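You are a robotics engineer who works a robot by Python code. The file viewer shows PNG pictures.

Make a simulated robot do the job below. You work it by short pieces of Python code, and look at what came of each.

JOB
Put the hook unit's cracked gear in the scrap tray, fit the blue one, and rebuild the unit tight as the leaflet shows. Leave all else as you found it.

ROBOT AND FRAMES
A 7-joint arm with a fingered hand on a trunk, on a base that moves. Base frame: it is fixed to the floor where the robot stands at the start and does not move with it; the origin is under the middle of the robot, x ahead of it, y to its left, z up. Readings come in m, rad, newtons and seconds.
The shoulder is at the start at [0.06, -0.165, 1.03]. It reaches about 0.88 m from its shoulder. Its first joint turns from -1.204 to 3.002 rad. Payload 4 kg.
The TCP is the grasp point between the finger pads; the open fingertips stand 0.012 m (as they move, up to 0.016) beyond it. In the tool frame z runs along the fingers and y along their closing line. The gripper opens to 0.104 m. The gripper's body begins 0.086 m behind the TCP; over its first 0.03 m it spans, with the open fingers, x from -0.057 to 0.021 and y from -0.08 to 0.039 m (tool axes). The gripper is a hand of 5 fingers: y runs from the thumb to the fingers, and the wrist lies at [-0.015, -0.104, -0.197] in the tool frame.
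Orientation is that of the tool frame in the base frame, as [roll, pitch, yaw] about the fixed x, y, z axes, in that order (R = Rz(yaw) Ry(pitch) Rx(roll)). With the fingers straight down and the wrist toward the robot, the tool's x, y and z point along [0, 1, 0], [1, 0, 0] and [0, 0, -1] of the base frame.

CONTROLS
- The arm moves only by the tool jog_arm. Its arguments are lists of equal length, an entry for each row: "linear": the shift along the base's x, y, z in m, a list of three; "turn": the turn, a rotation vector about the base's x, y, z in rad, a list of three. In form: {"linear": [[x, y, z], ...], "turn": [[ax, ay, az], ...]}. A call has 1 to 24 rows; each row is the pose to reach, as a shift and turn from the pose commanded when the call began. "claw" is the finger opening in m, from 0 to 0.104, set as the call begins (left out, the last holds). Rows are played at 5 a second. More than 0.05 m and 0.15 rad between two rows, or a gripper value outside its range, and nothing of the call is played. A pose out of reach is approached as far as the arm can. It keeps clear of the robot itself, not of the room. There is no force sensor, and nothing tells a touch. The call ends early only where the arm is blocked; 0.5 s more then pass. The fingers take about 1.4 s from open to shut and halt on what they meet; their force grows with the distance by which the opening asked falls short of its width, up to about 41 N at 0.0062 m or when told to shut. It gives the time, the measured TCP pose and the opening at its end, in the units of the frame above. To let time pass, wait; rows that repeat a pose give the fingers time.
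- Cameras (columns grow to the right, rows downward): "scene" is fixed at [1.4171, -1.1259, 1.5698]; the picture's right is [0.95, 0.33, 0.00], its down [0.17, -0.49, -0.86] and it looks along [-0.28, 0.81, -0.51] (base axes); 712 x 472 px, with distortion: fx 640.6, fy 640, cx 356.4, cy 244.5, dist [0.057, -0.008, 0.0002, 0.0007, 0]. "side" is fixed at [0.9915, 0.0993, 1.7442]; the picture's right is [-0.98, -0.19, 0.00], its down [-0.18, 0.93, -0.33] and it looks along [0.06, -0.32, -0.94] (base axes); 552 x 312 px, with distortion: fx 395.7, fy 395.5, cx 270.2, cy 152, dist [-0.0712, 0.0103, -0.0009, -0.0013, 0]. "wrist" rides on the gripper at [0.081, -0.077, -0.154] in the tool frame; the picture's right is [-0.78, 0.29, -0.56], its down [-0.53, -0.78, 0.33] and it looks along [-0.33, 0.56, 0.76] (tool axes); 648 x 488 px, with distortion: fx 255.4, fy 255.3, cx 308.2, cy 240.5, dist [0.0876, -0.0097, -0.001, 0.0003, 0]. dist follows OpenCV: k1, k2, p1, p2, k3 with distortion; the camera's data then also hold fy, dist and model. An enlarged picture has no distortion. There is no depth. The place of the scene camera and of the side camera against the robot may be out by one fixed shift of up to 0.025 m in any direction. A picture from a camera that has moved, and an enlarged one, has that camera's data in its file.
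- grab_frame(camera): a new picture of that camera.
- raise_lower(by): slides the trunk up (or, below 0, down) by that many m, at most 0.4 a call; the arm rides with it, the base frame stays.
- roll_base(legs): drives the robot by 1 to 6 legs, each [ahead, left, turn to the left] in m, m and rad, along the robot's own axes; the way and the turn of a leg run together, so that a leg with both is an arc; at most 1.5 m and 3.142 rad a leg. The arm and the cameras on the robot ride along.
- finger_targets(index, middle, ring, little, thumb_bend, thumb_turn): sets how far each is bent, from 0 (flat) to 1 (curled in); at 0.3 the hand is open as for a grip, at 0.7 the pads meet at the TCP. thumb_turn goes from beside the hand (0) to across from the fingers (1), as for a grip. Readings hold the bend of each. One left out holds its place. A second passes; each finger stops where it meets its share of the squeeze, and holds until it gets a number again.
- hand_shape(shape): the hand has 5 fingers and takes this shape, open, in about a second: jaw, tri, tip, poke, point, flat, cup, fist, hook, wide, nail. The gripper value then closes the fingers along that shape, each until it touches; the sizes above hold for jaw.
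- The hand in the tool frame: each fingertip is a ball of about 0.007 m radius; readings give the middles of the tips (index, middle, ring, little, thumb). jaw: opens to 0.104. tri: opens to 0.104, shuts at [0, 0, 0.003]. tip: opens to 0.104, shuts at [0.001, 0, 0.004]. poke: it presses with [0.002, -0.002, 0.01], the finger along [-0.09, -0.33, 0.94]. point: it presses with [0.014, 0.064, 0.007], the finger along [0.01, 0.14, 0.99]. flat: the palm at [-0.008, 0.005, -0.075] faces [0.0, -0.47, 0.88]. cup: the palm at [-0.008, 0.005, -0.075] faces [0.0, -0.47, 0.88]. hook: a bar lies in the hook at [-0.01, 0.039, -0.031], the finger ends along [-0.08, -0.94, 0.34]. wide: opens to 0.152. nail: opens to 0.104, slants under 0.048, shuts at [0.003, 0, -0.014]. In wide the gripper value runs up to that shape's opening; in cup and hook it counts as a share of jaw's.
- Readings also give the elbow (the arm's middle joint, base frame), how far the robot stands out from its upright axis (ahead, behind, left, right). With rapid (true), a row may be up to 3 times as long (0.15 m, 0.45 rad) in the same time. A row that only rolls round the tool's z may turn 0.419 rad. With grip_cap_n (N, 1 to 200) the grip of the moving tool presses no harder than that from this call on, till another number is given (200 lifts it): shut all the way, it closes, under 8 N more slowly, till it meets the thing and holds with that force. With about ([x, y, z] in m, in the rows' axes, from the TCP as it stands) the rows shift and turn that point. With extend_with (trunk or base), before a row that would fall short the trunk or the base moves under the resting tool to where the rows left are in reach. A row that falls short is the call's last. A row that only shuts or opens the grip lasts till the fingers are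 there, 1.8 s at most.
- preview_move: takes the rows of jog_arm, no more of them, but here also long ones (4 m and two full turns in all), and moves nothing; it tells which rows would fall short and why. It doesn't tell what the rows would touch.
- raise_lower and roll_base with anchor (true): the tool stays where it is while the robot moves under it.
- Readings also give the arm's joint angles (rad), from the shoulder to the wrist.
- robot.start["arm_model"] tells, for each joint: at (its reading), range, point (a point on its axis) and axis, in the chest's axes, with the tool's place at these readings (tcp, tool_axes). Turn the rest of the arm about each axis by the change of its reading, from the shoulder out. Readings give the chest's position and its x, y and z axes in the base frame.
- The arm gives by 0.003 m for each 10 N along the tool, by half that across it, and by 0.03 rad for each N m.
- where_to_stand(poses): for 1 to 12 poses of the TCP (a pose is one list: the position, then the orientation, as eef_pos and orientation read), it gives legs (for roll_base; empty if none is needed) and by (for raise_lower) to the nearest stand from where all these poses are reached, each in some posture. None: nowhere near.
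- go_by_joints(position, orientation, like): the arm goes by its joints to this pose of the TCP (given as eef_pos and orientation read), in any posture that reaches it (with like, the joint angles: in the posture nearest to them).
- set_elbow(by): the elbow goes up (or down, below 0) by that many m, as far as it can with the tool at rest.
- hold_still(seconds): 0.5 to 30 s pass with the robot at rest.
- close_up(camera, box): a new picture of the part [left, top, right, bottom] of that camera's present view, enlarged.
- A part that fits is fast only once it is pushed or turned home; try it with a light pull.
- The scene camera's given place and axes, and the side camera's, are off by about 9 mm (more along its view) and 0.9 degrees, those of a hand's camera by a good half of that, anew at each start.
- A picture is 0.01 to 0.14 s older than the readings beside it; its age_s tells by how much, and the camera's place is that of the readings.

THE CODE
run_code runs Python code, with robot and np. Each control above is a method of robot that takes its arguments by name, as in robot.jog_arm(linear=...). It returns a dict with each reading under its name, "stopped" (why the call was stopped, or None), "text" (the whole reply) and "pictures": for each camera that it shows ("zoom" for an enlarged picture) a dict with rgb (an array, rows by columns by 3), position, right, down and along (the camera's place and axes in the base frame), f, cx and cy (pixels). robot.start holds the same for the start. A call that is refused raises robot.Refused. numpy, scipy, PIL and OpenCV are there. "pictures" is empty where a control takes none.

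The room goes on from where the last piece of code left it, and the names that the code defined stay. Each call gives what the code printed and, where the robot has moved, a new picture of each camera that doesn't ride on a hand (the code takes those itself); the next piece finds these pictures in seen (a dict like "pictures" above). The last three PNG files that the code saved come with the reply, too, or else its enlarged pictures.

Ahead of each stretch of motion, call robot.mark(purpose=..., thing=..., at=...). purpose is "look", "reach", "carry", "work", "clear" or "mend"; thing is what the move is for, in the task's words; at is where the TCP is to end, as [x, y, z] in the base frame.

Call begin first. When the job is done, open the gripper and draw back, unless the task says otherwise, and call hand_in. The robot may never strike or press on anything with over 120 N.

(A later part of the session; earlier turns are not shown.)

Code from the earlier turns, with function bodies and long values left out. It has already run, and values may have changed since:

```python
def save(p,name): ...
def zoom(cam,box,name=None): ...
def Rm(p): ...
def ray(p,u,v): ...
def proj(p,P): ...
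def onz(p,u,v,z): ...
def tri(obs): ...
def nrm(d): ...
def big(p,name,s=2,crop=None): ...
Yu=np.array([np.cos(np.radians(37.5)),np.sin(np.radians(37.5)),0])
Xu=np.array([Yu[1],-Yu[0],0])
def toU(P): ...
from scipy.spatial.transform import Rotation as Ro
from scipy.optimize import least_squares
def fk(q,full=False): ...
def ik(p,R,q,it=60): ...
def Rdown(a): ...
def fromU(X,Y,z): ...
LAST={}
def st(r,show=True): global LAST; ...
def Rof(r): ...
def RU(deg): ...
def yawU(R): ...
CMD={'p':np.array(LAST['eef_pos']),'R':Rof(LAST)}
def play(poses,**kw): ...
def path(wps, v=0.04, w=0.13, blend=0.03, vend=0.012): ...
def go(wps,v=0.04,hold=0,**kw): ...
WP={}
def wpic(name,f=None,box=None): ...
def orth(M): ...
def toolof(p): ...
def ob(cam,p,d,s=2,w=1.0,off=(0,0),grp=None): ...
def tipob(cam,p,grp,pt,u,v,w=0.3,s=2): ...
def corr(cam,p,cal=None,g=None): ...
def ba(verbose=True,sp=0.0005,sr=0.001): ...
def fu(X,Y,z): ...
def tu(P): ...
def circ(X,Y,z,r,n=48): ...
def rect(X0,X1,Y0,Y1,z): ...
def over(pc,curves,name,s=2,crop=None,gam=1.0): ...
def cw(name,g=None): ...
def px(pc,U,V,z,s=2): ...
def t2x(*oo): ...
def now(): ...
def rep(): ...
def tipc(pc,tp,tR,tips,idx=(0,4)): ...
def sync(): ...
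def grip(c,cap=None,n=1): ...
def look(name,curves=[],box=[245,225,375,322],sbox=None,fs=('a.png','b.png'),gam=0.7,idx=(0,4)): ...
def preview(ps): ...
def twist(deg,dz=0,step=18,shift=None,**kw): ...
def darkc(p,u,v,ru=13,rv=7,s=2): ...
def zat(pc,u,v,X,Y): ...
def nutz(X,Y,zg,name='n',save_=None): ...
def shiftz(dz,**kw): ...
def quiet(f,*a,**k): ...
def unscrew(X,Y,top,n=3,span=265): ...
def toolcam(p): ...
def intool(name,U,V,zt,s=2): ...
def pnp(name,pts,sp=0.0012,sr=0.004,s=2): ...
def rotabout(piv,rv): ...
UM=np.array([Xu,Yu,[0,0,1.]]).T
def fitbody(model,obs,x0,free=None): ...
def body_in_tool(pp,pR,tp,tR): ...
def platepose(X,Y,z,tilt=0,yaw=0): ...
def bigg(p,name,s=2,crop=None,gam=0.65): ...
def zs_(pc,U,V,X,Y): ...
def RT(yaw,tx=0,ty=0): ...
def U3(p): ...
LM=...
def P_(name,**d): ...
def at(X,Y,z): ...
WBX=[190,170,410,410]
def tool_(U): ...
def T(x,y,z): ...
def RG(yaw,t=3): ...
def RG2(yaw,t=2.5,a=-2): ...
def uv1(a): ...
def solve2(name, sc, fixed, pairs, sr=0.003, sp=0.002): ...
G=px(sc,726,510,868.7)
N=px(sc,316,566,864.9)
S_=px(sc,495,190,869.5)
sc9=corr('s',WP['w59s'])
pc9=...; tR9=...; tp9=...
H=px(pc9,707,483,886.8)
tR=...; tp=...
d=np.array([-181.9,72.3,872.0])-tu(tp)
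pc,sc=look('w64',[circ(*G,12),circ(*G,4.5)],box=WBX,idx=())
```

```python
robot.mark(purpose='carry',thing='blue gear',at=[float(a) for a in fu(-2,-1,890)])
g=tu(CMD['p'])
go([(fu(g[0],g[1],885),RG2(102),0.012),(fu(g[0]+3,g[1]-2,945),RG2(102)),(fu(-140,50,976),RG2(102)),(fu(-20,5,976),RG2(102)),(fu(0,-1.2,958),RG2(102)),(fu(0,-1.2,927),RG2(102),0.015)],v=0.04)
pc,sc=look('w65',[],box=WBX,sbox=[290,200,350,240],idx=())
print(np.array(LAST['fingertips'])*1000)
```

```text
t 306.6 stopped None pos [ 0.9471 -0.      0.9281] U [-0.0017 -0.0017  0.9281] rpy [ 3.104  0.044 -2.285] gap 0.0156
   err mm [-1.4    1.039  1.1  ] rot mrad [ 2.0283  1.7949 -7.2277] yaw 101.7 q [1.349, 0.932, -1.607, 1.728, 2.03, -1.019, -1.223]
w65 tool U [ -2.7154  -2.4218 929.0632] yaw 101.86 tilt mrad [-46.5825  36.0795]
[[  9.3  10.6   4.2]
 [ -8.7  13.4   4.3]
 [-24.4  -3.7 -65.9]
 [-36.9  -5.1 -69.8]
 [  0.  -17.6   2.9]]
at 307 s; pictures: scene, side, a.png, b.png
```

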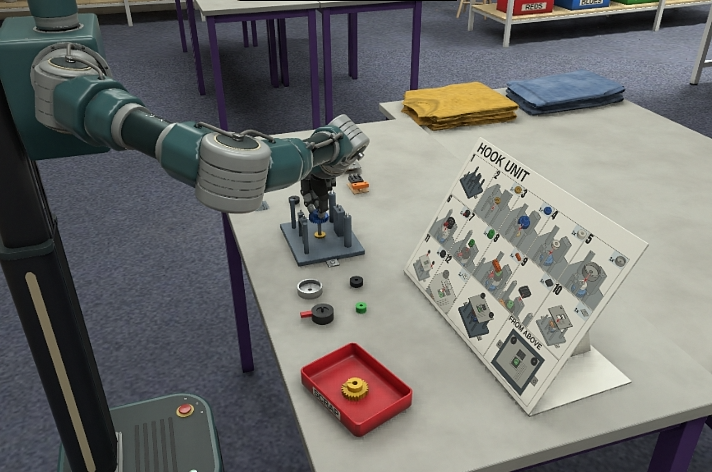

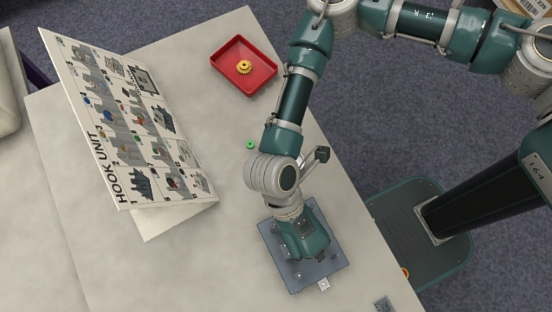

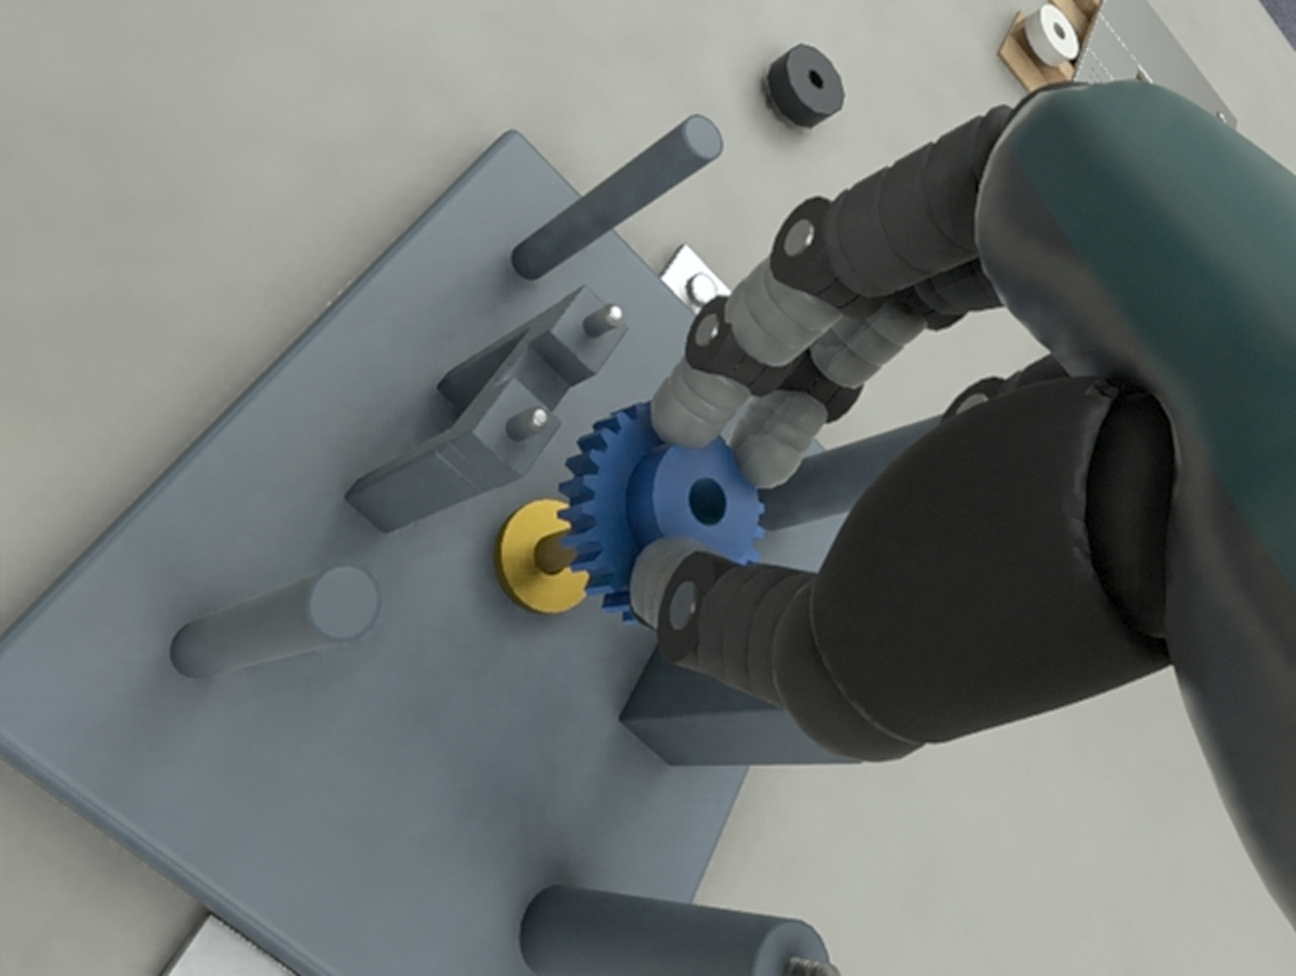

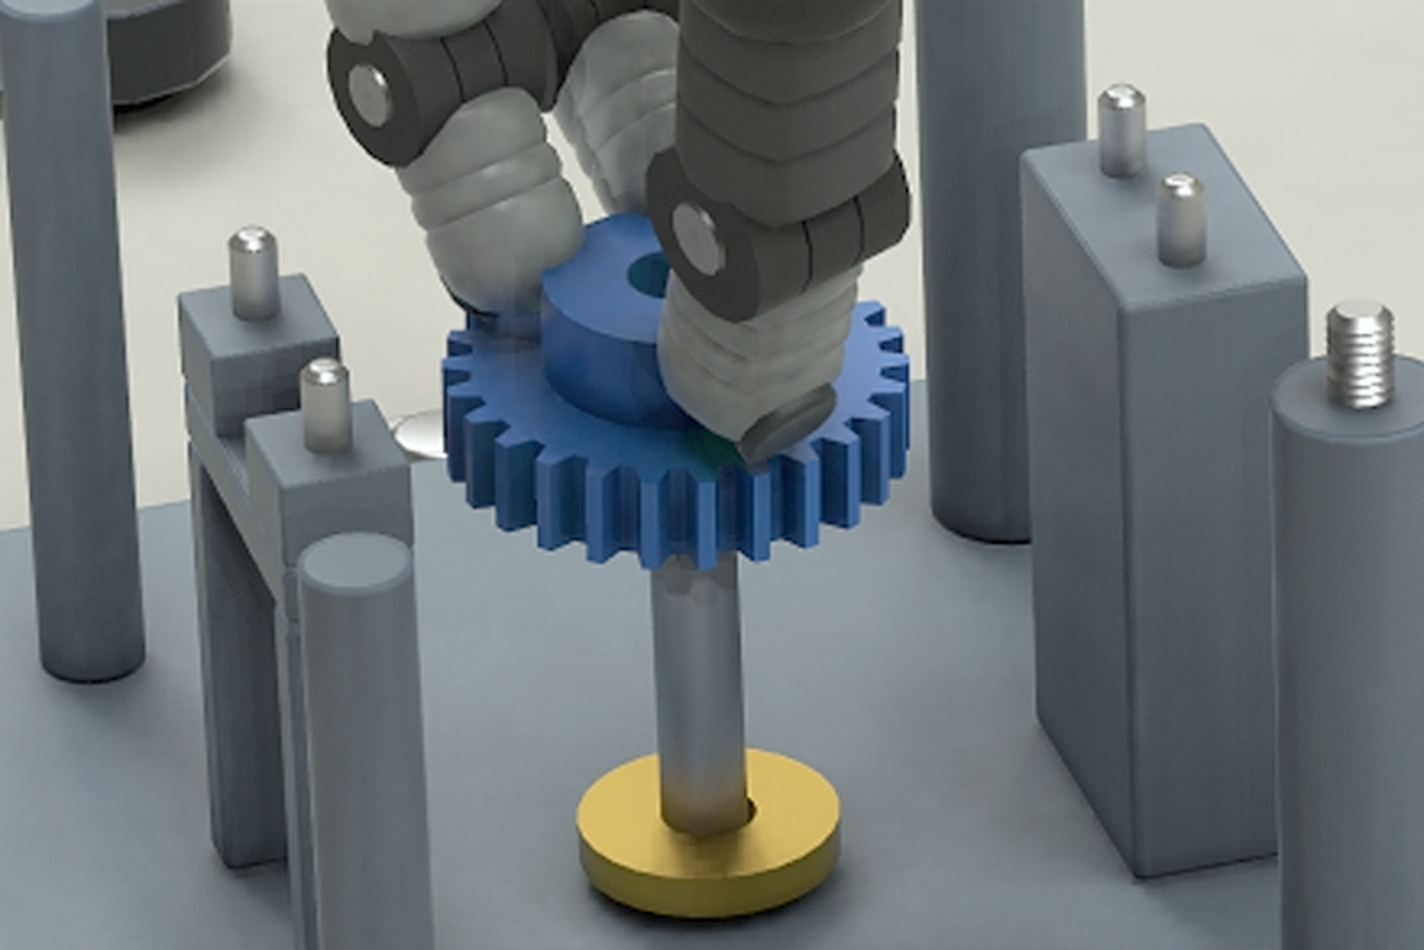

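```python
sc=corr('s',WP['w65s'])
LM['shaft']=fu(-0.7,0.45,900.15)
tp,tR,pc=solve2('w65',sc,[(LM[k],v) for k,v in dict(postFL=(702,138),postFR=(342,602),gpL=(614,314),gpR=(538,418),boltL=(703,288)).items()],[((708,329),(370,94)),((682,603),(699,238))])
H,e=t2x((pc,707,501),(sc,678,273));print(H,e)
cs=[circ(H[0],H[1],H[2],4.6),circ(H[0],H[1],H[2],12),circ(H[0],H[1],H[2]-10,20.6),circ(H[0],H[1],H[2]-18,20.6),circ(-0.7,0.45,868.5,4),circ(-0.7,0.45,868.5,12)]
over(sc,cs,'b.png',gam=0.7)
p=wpic('w65i',box=[250,235,358,316]);pi=corr('w',p,g=np.r_[tp-toolof(p)[0],Ro.from_matrix(tR@toolof(p)[1].T).as_rotvec()]);over(pi,cs,'a.png',gam=0.7)
```

```text
w65 tool [ -3.1447  -1.9413 928.3146] vs cmd [-3.1447 -0.7413  1.3146] yaw 101.85 tilt [-44.7  35.7] res [-0.7  0.1 -0.6 -0.4  0.9  0.1  0.9  0.4 -0.6  0.  -0.3  0.1]
[ -1.476    0.2097 923.9031] [0.11 0.11]
at 307 s; pictures: b.png, a.png
```

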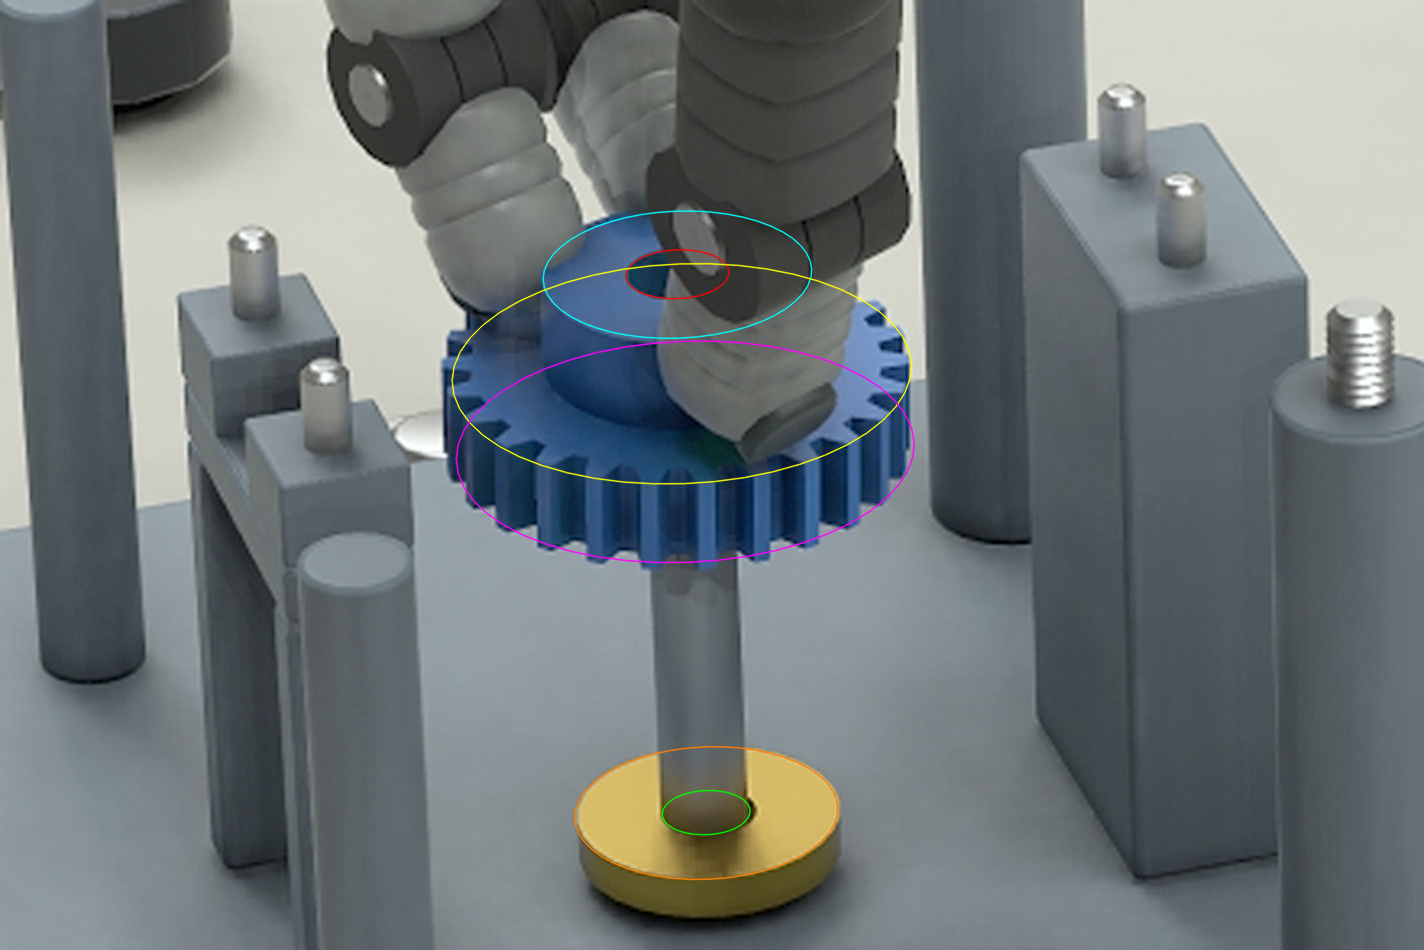

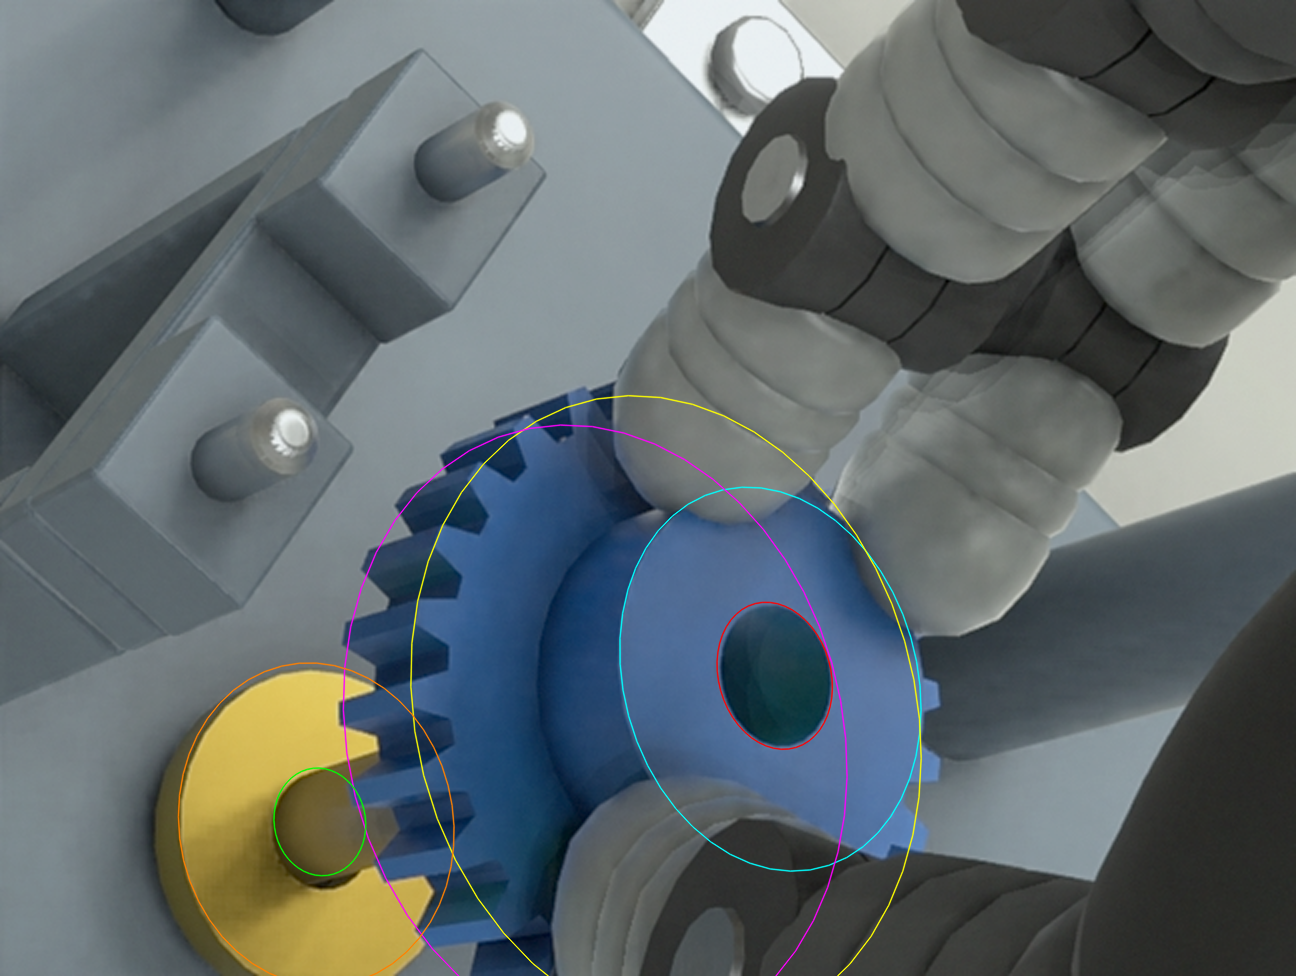

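```python
def fitcyl(obs,x0,rfree=None,show=True):
    # obs: (cam,[(U,V)..],dz,r); r=0 -> centre point; x=(X,Y,z,tx,ty[,r]) axis = (tx,ty,1)
    def ax(x): n=np.array([x[3],x[4],1.]);return n/np.linalg.norm(n)
    def cir(x,dz,r,m=720):
        n=ax(x);a=np.cross([0,1,0],n);a/=np.linalg.norm(a);b=np.cross(n,a);t=np.linspace(0,2*np.pi,m+1)[:,None]
        Q=x[:3]+dz*n+r*(np.cos(t)*a+np.sin(t)*b);return fu(0,0,0)+Q@UM.T/1000
    def f(x):
        res=[]
        for cam,pts,dz,r in obs:
            if r is None: r=x[5]
            if r==0:
                res+=list(proj(cam,fu(*(x[:3]+dz*ax(x))))[0]-uv1(pts[0]));continue
            uv=proj(cam,cir(x,dz,r))
            for a in pts:
                a=uv1(a);i=np.argmin(((uv[:-1]-a)**2).sum(1));t=uv[i+1]-uv[i];t/=np.linalg.norm(t);res.append((a-uv[i])@[t[1],-t[0]])
        return np.array(res)
    x0=np.array(list(x0)+[0,0]+([rfree] if rfree else []),float)
    s=least_squares(f,x0,x_scale=[1,1,1,.03,.03]+([1] if rfree else []),diff_step=None);x=s.x
    print('centre',x[:3],'lean deg (top toward +X,+Y)',np.degrees(x[3:5]),'r',x[5:],'rms',np.sqrt(np.mean(s.fun**2)).round(2))
    return x,(lambda dz,r: cir(x,dz,r,64))
print(np.allclose(fu(10,20,30),fu(0,0,0)+UM@np.array([10,20,30])/1000))
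top_s=[(443,360),(497,440),(539,460),(589,474),(641,482),(659,484),(699,483),(716,482),(755,477),(770,474),(808,463),(820,459),(850,444),(859,438),(908,384),(908,353),(899,328),(877,301)]
bot_s=[(468,505),(497,526),(508,530),(541,548),(552,550),(590,562),(603,563),(642,568),(659,568),(699,568),(716,567),(755,561),(770,559),(808,548),(819,545),(849,528),(859,523),(889,501)]
top_w=[(937,680),(940,705),(940,757),(938,779),(928,833),(414,625)]
bot_w=[(344,624),(342,643),(339,708),(341,724),(367,543),(361,568),(403,494),(396,512),(447,445),(441,459)]
x,cf=fitcyl([(sc,top_s,-9,None),(sc,bot_s,-18,None),(pi,top_w,-9,None),(pi,bot_w,-18,None),(pi,[(776,675)],0,0),(sc,[(678,273)],0,0)],H,21)
print('bottom',x[:2]-18*x[3:5])
print('shaft base seen by wrist',px(pi,322,828,868.5))
cs=[cf(0,4.5),cf(0,12),cf(-9,x[5]),cf(-18,x[5])]
over(sc,cs,'b.png',gam=0.7);over(pi,cs,'a.png',gam=0.7)
```

```text
True
centre [ -1.3821   0.1637 923.9771] lean deg (top toward +X,+Y) [3.6438 1.0001] r [20.9788] rms 0.86
bottom [-2.5269 -0.1505]
shaft base seen by wrist [ -0.4025   0.9018 868.5   ]
at 307 s; pictures: b.png, a.png
```

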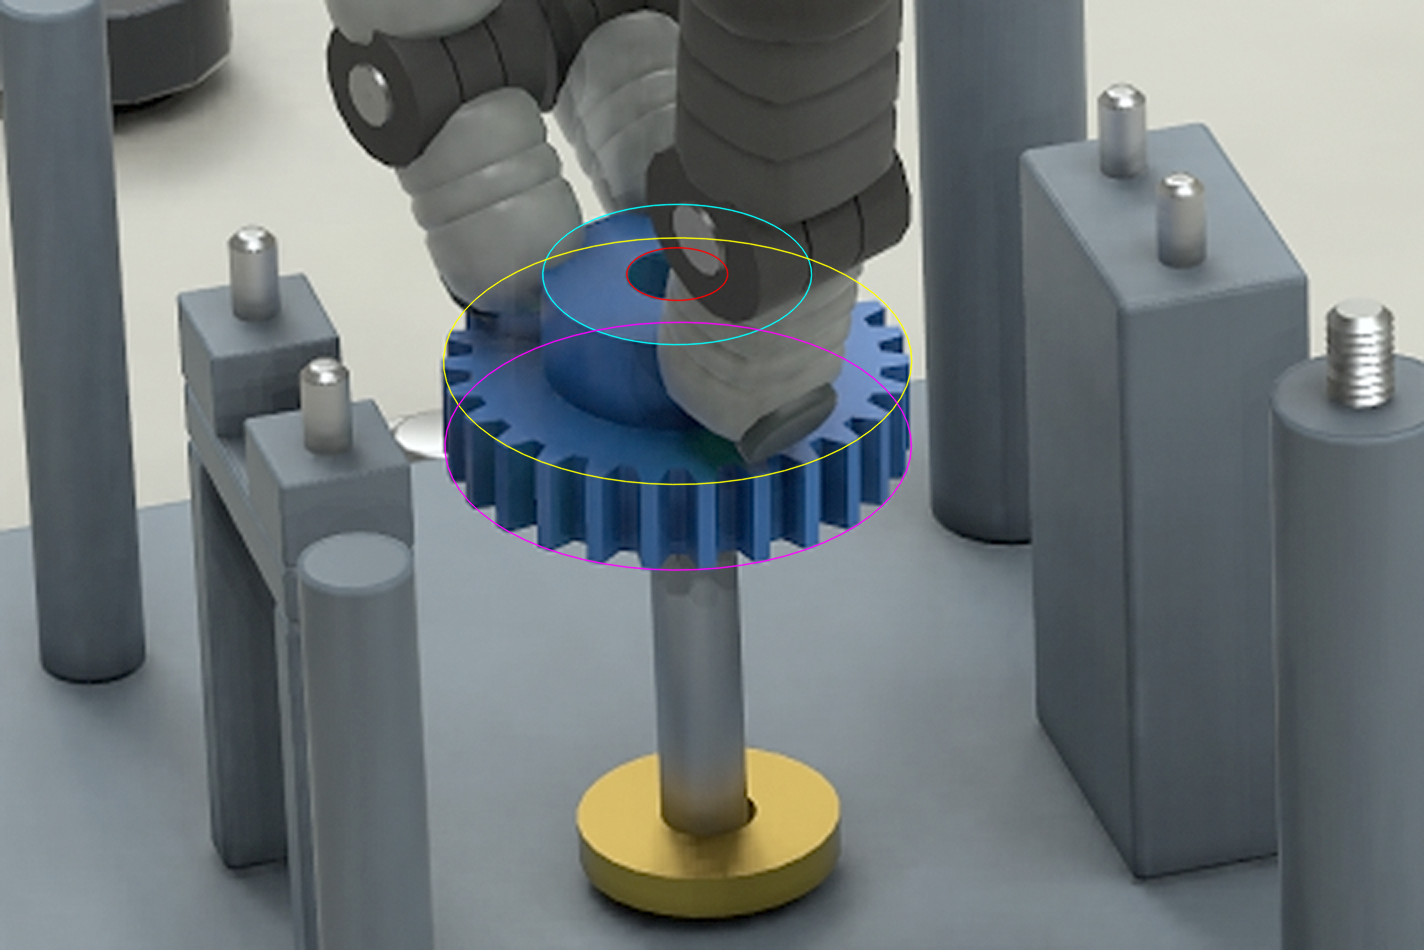

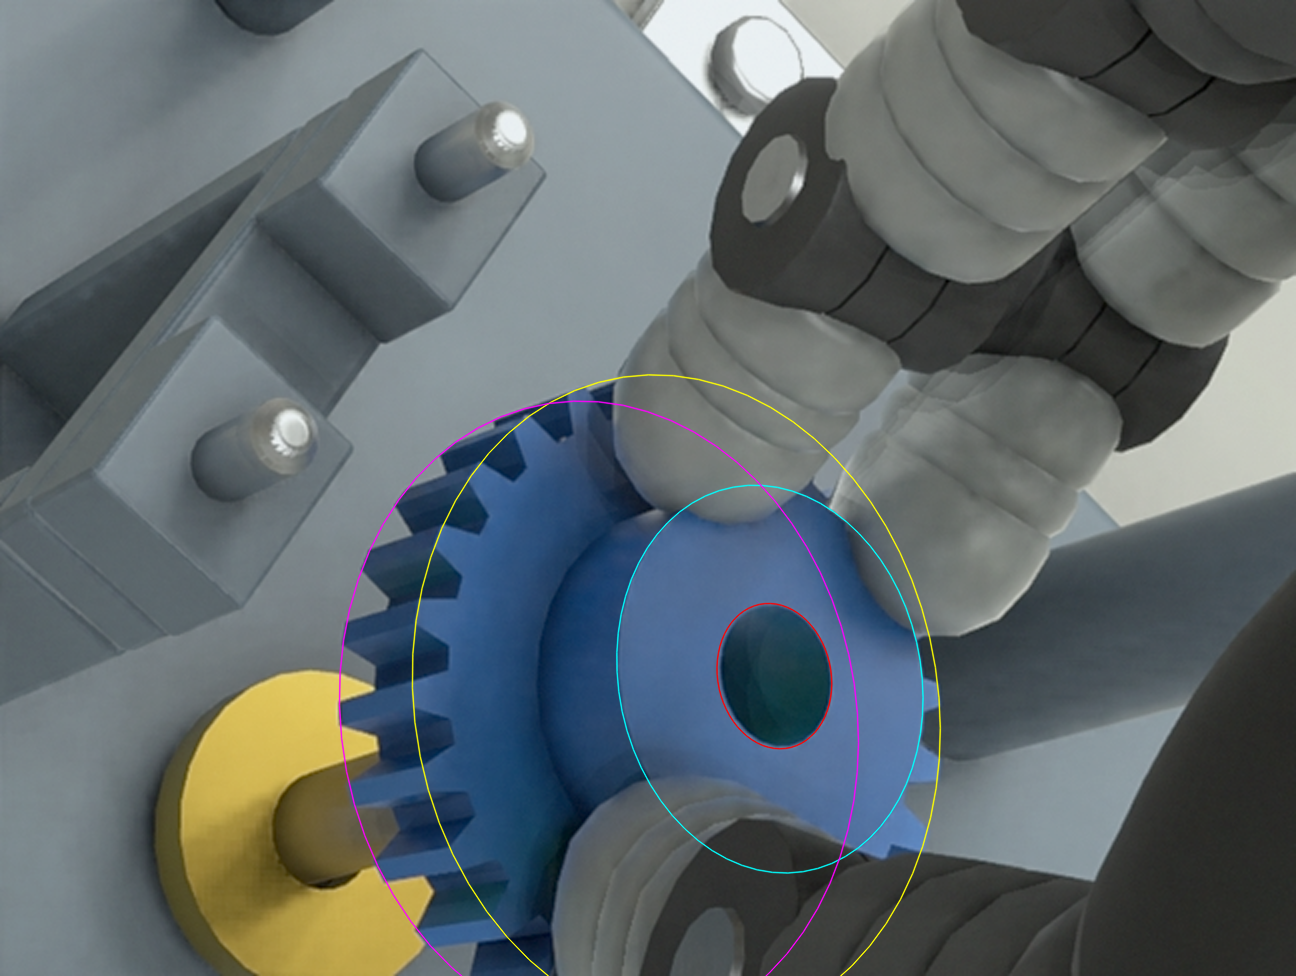

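```python
g=tu(CMD['p']);GB=g+[0.8,0.4,0]
go([(fu(GB[0],GB[1],923.5),RG(102,3),0.004),(fu(GB[0],GB[1],912),RG(102,3),0.003)],v=0.004)
pc,sc=look('w66',[],box=WBX,sbox=[290,200,350,240],idx=())
print(np.array(LAST['fingertips'])*1000)
```

```text
t 307.9 stopped None pos [0.9478 0.0011 0.9114] U [-0.0021 -0.0005  0.9114] rpy [ 3.141  0.052 -2.281] gap 0.0156
   err mm [-1.5043  2.5301 -0.6   ] rot mrad [ 0.1119  0.6836 -3.3144] yaw 101.8 q [1.335, 0.918, -1.623, 1.724, 1.977, -0.997, -1.208]
w66 tool U [ -1.6632  -1.8381 912.4005] yaw 101.79 tilt mrad [-12.9316  50.3653]
[[  9.3  10.6   4.2]
 [ -8.7  13.4   4.3]
 [-24.4  -3.7 -65.9]
 [-36.9  -5.1 -69.8]
 [  0.  -17.6   2.9]]
at 308 s; pictures: scene, side, a.png, b.png
```

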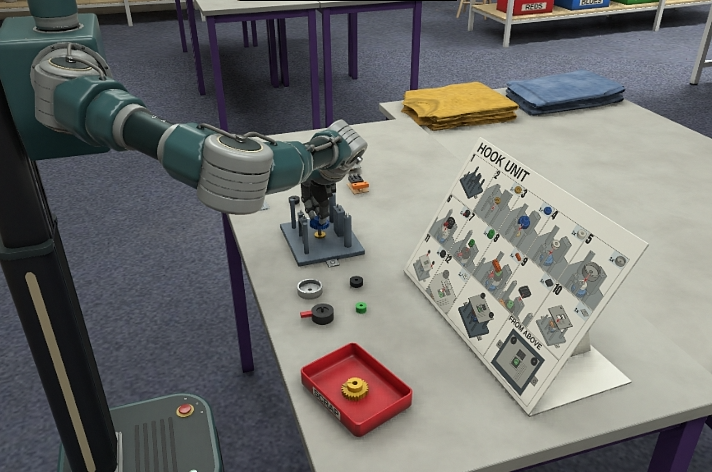

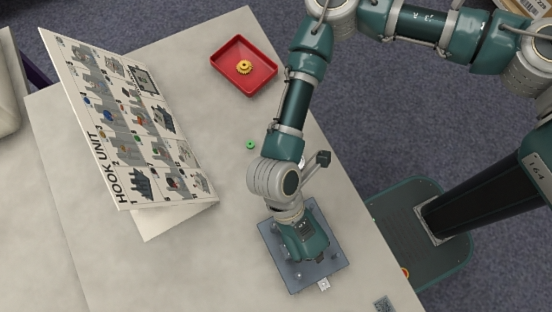

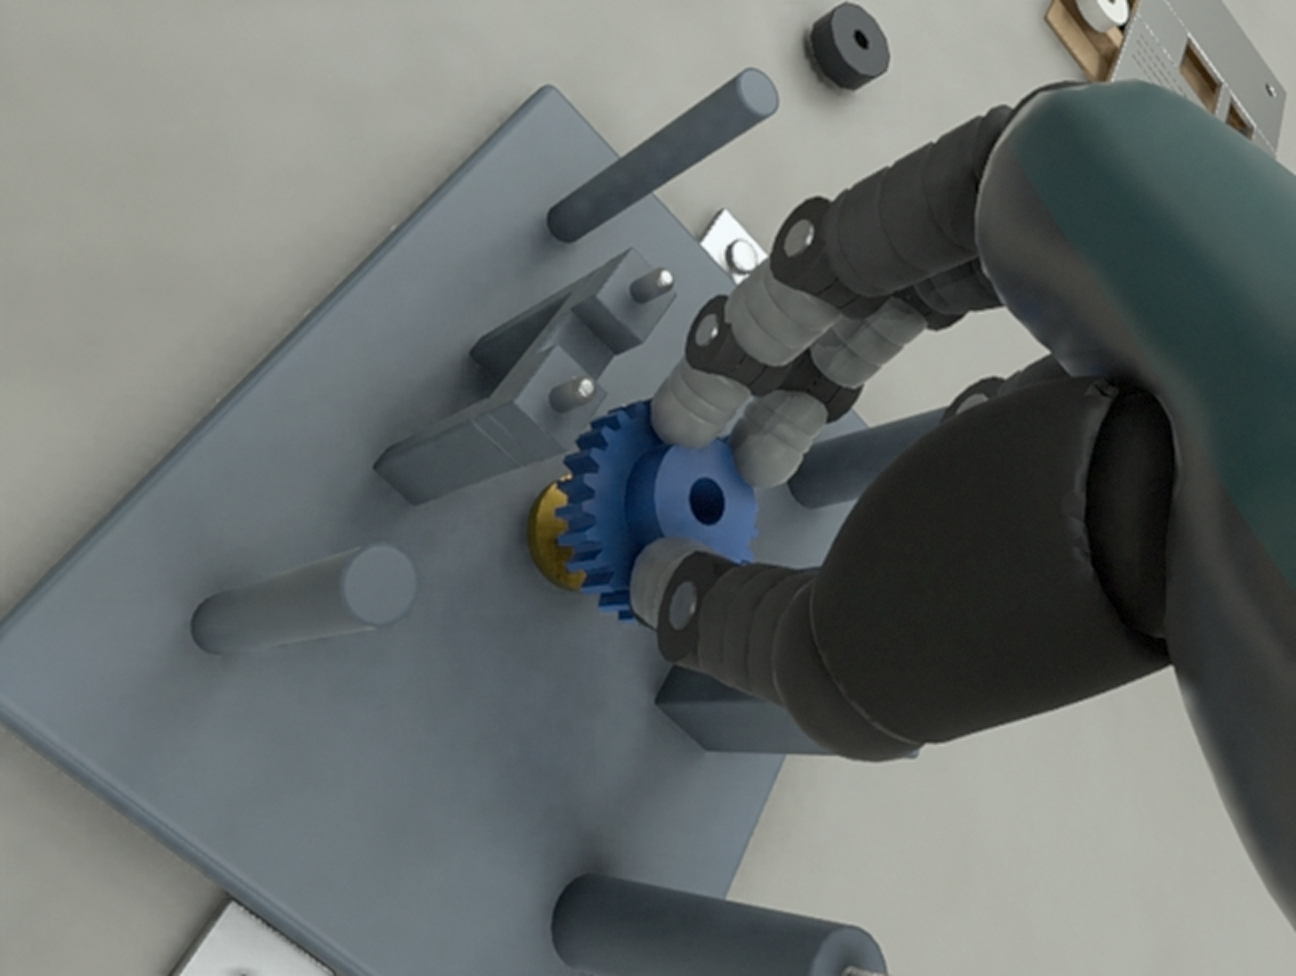

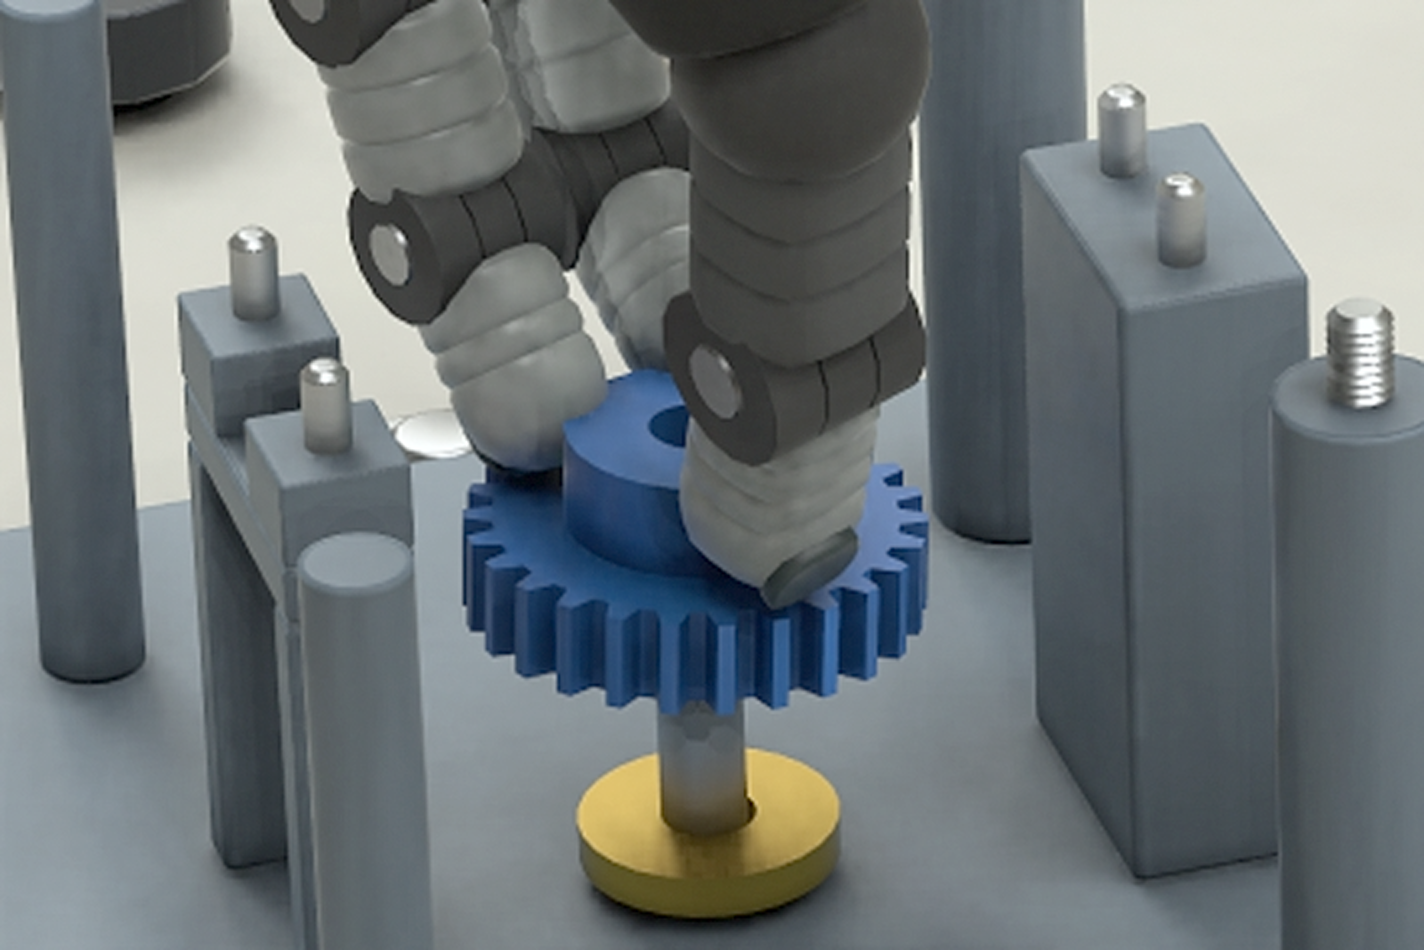

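```python
go([(fu(GB[0],GB[1]-0.4,905),RG(102,3),0.005),(fu(GB[0],GB[1]-0.4,890.2),RG(102,3),0.005)],v=0.005)
pc,sc=look('w67',[circ(-0.7,0.45,886.6,12),circ(-0.7,0.45,868.5,21)],box=WBX,sbox=[290,205,350,245],idx=())
print(np.array(LAST['fingertips'])*1000)
```

```text
t 309.3 stopped None pos [ 0.9486 -0.0002  0.8901] U [-0.0006 -0.0006  0.8901] rpy [ 3.141  0.052 -2.281] gap 0.0156
   err mm [-0.387   1.4737 -0.1   ] rot mrad [ 0.1119  0.6836 -3.3144] yaw 101.8 q [1.319, 0.906, -1.662, 1.7, 1.981, -0.958, -1.244]
w67 tool U [ -0.6362  -2.4012 889.8129] yaw 101.9 tilt mrad [-12.9928  51.9618]
[[  8.8  12.2   3.9]
 [ -8.7  13.4   4.3]
 [-24.4  -3.7 -65.9]
 [-36.9  -5.1 -69.8]
 [  0.  -17.6   2.9]]
at 309 s; pictures: scene, side, a.png, b.png
```

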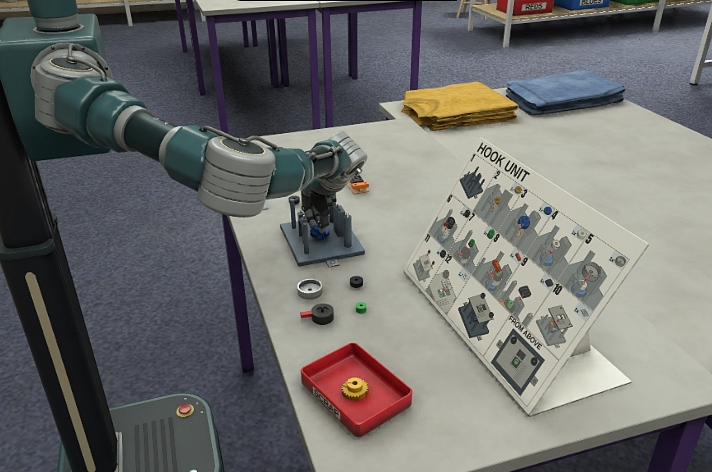

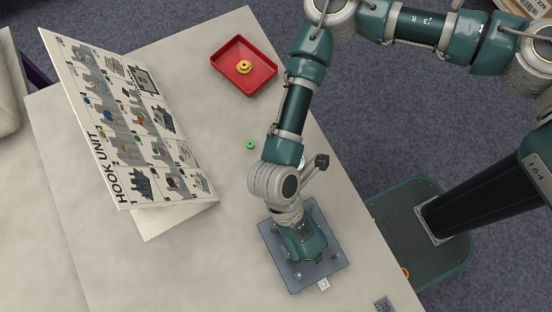

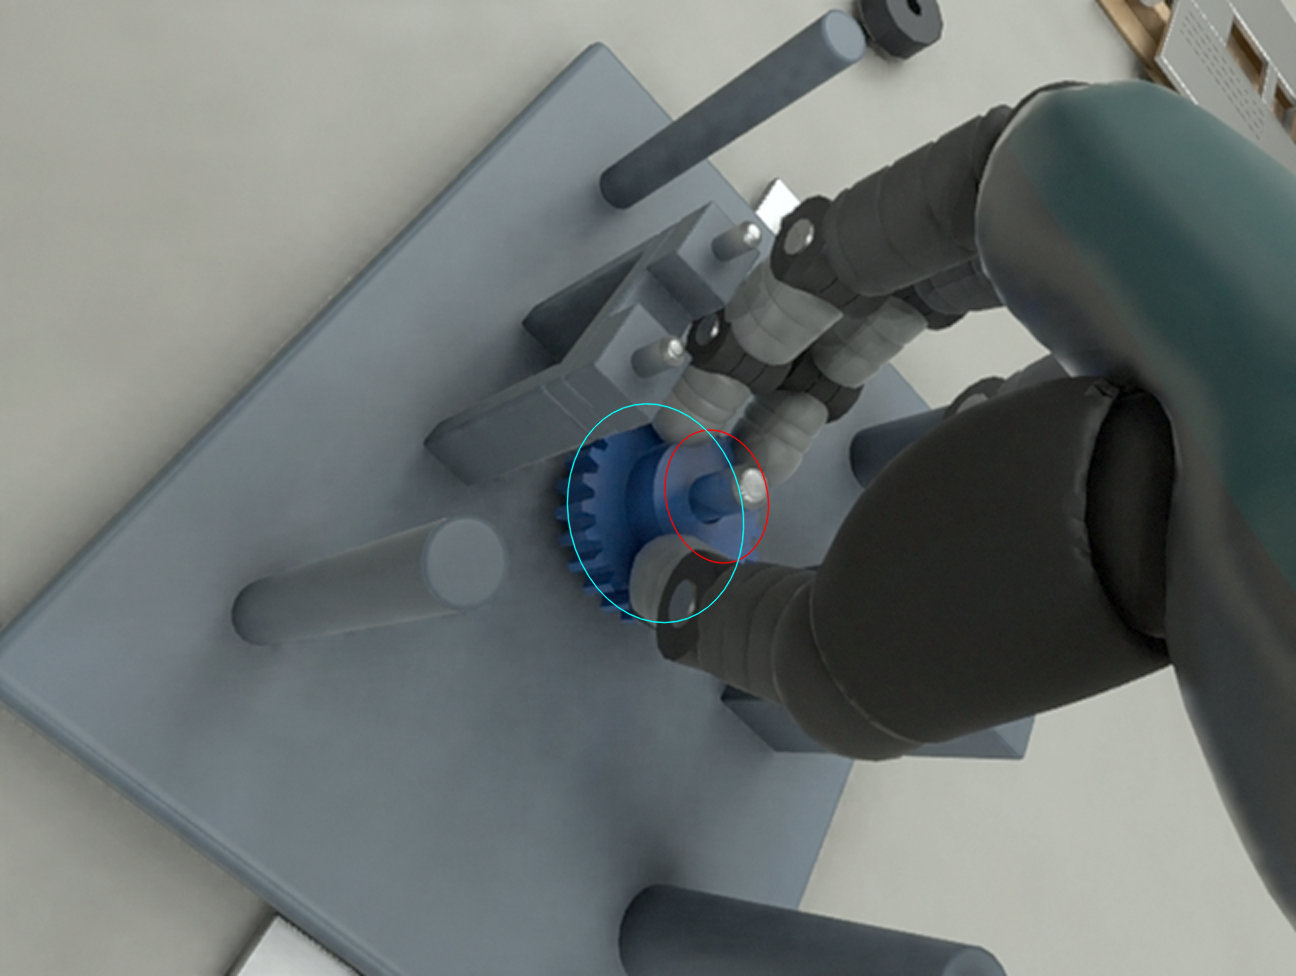

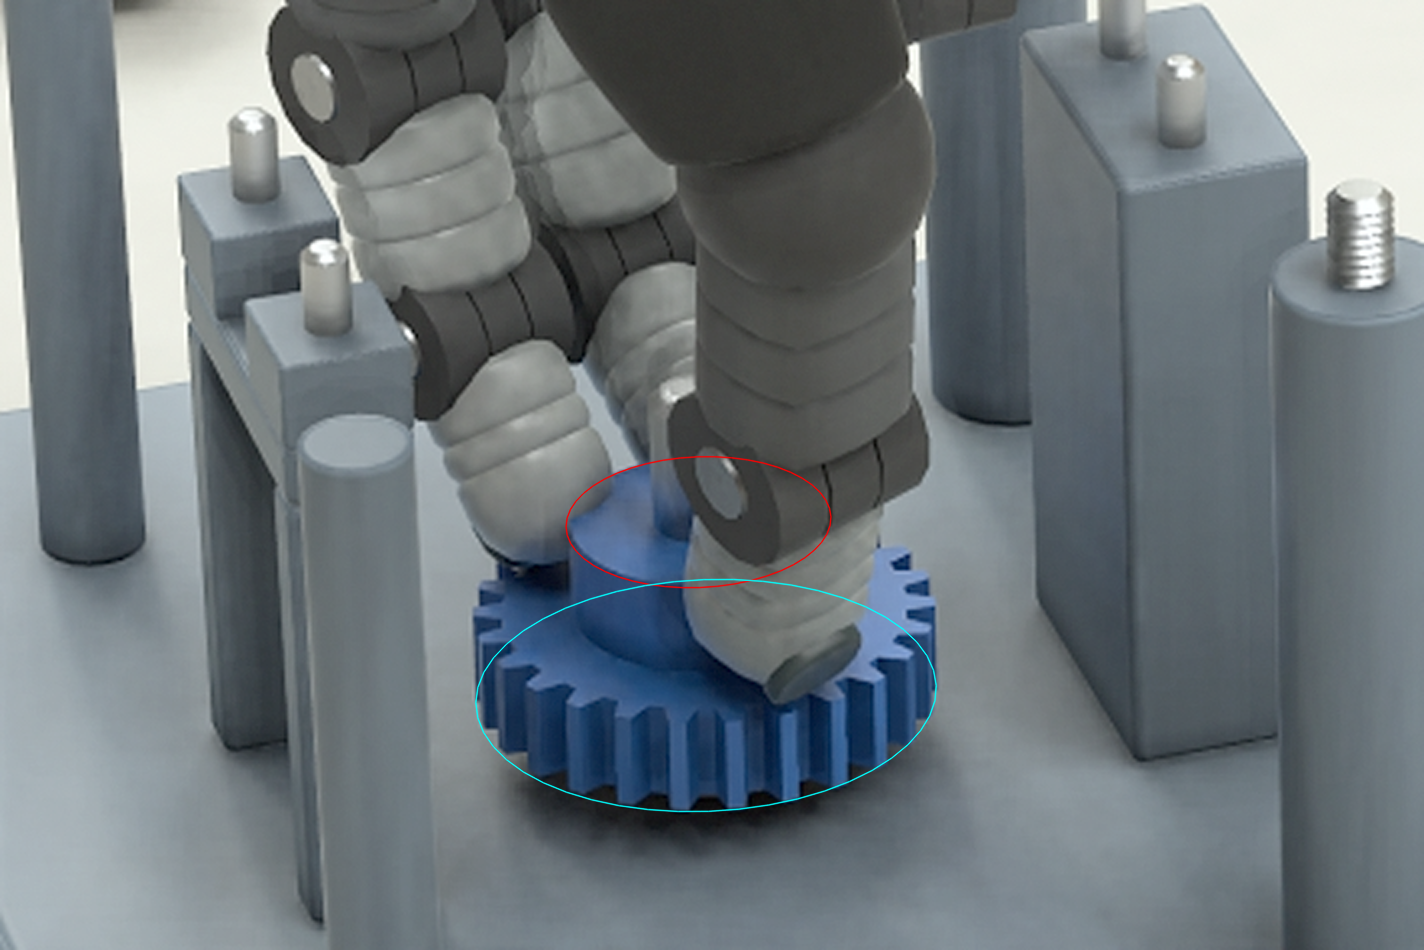

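```python
robot.mark(purpose='clear',thing='blue gear',at=[float(a) for a in fu(0,0,950)])
grip(0.032)
g=tu(CMD['p'])
go([(fu(g[0],g[1],930),RG(102,3),0.02)],v=0.02)
robot.mark(purpose='reach',thing='white spacer',at=[float(a) for a in fu(-346,67.6,870)])
go([(fu(g[0]-3,g[1],955),RG(102,2.5)),(fu(-30,5,968),RG(101.5,2)),(fu(-150,30,966),RG(101,1)),(fu(-320,62,925),RU(100)),(fu(-342.3,67.6,895),RU(100)),(fu(-342.3,67.6,880),RU(100),0.012)],v=0.045,claw=0.037)
pc,sc=look('w68',[circ(*S_,13),circ(*S_,4.5)],box=WBX,idx=(0,1,4))
s=zoom('scene',[290,205,350,245]);over(corr('s',s),[circ(-0.7,0.45,886.6,12),circ(-0.7,0.45,868.5,21)],'c.png',gam=0.7)
```

```text
t 310.9 stopped None pos [ 0.9486 -0.0001  0.8898] U [-0.0007 -0.0005  0.8898] rpy [ 3.141  0.052 -2.281] gap 0.0312
   err mm [-0.387   1.5737 -0.4   ] rot mrad [ 0.1119  0.6836 -3.3144] yaw 101.8 q [1.319, 0.906, -1.662, 1.7, 1.981, -0.956, -1.244]
   tips [  8.9  23.    2.4  -8.8  22.9   3.7 -25.3  -7.8 -56.4 -36.8  -6.9 -64.5   0.2 -24.2   2.5]
t 311.9 stopped None pos [ 0.9496 -0.0017  0.9308] U [ 0.0012 -0.0007  0.9308] rpy [ 3.138  0.052 -2.286] gap 0.0314
   err mm [ 0.613  -0.0263  0.8   ] rot mrad [ 2.0688  2.9533 -8.1579] yaw 101.5 q [1.374, 0.932, -1.621, 1.745, 1.995, -1.021, -1.189]
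t 314.8 stopped None pos [0.7928 0.3138 0.8805] U [-0.3446  0.0669  0.8805] rpy [ 3.138 -0.002 -2.317] gap 0.0357
   err mm [-1.9036  1.3913  0.5   ] rot mrad [ 0.9615  3.9978 -4.4423] yaw 99.7 q [1.314, -0.086, -1.648, 0.885, 1.941, -0.934, -0.981]
w68 tool U [-346.2677   66.3345  881.8917] yaw 99.72 tilt mrad [-7.0114 -0.6532]
at 315 s; pictures: scene, side, a.png, b.png, c.png
```

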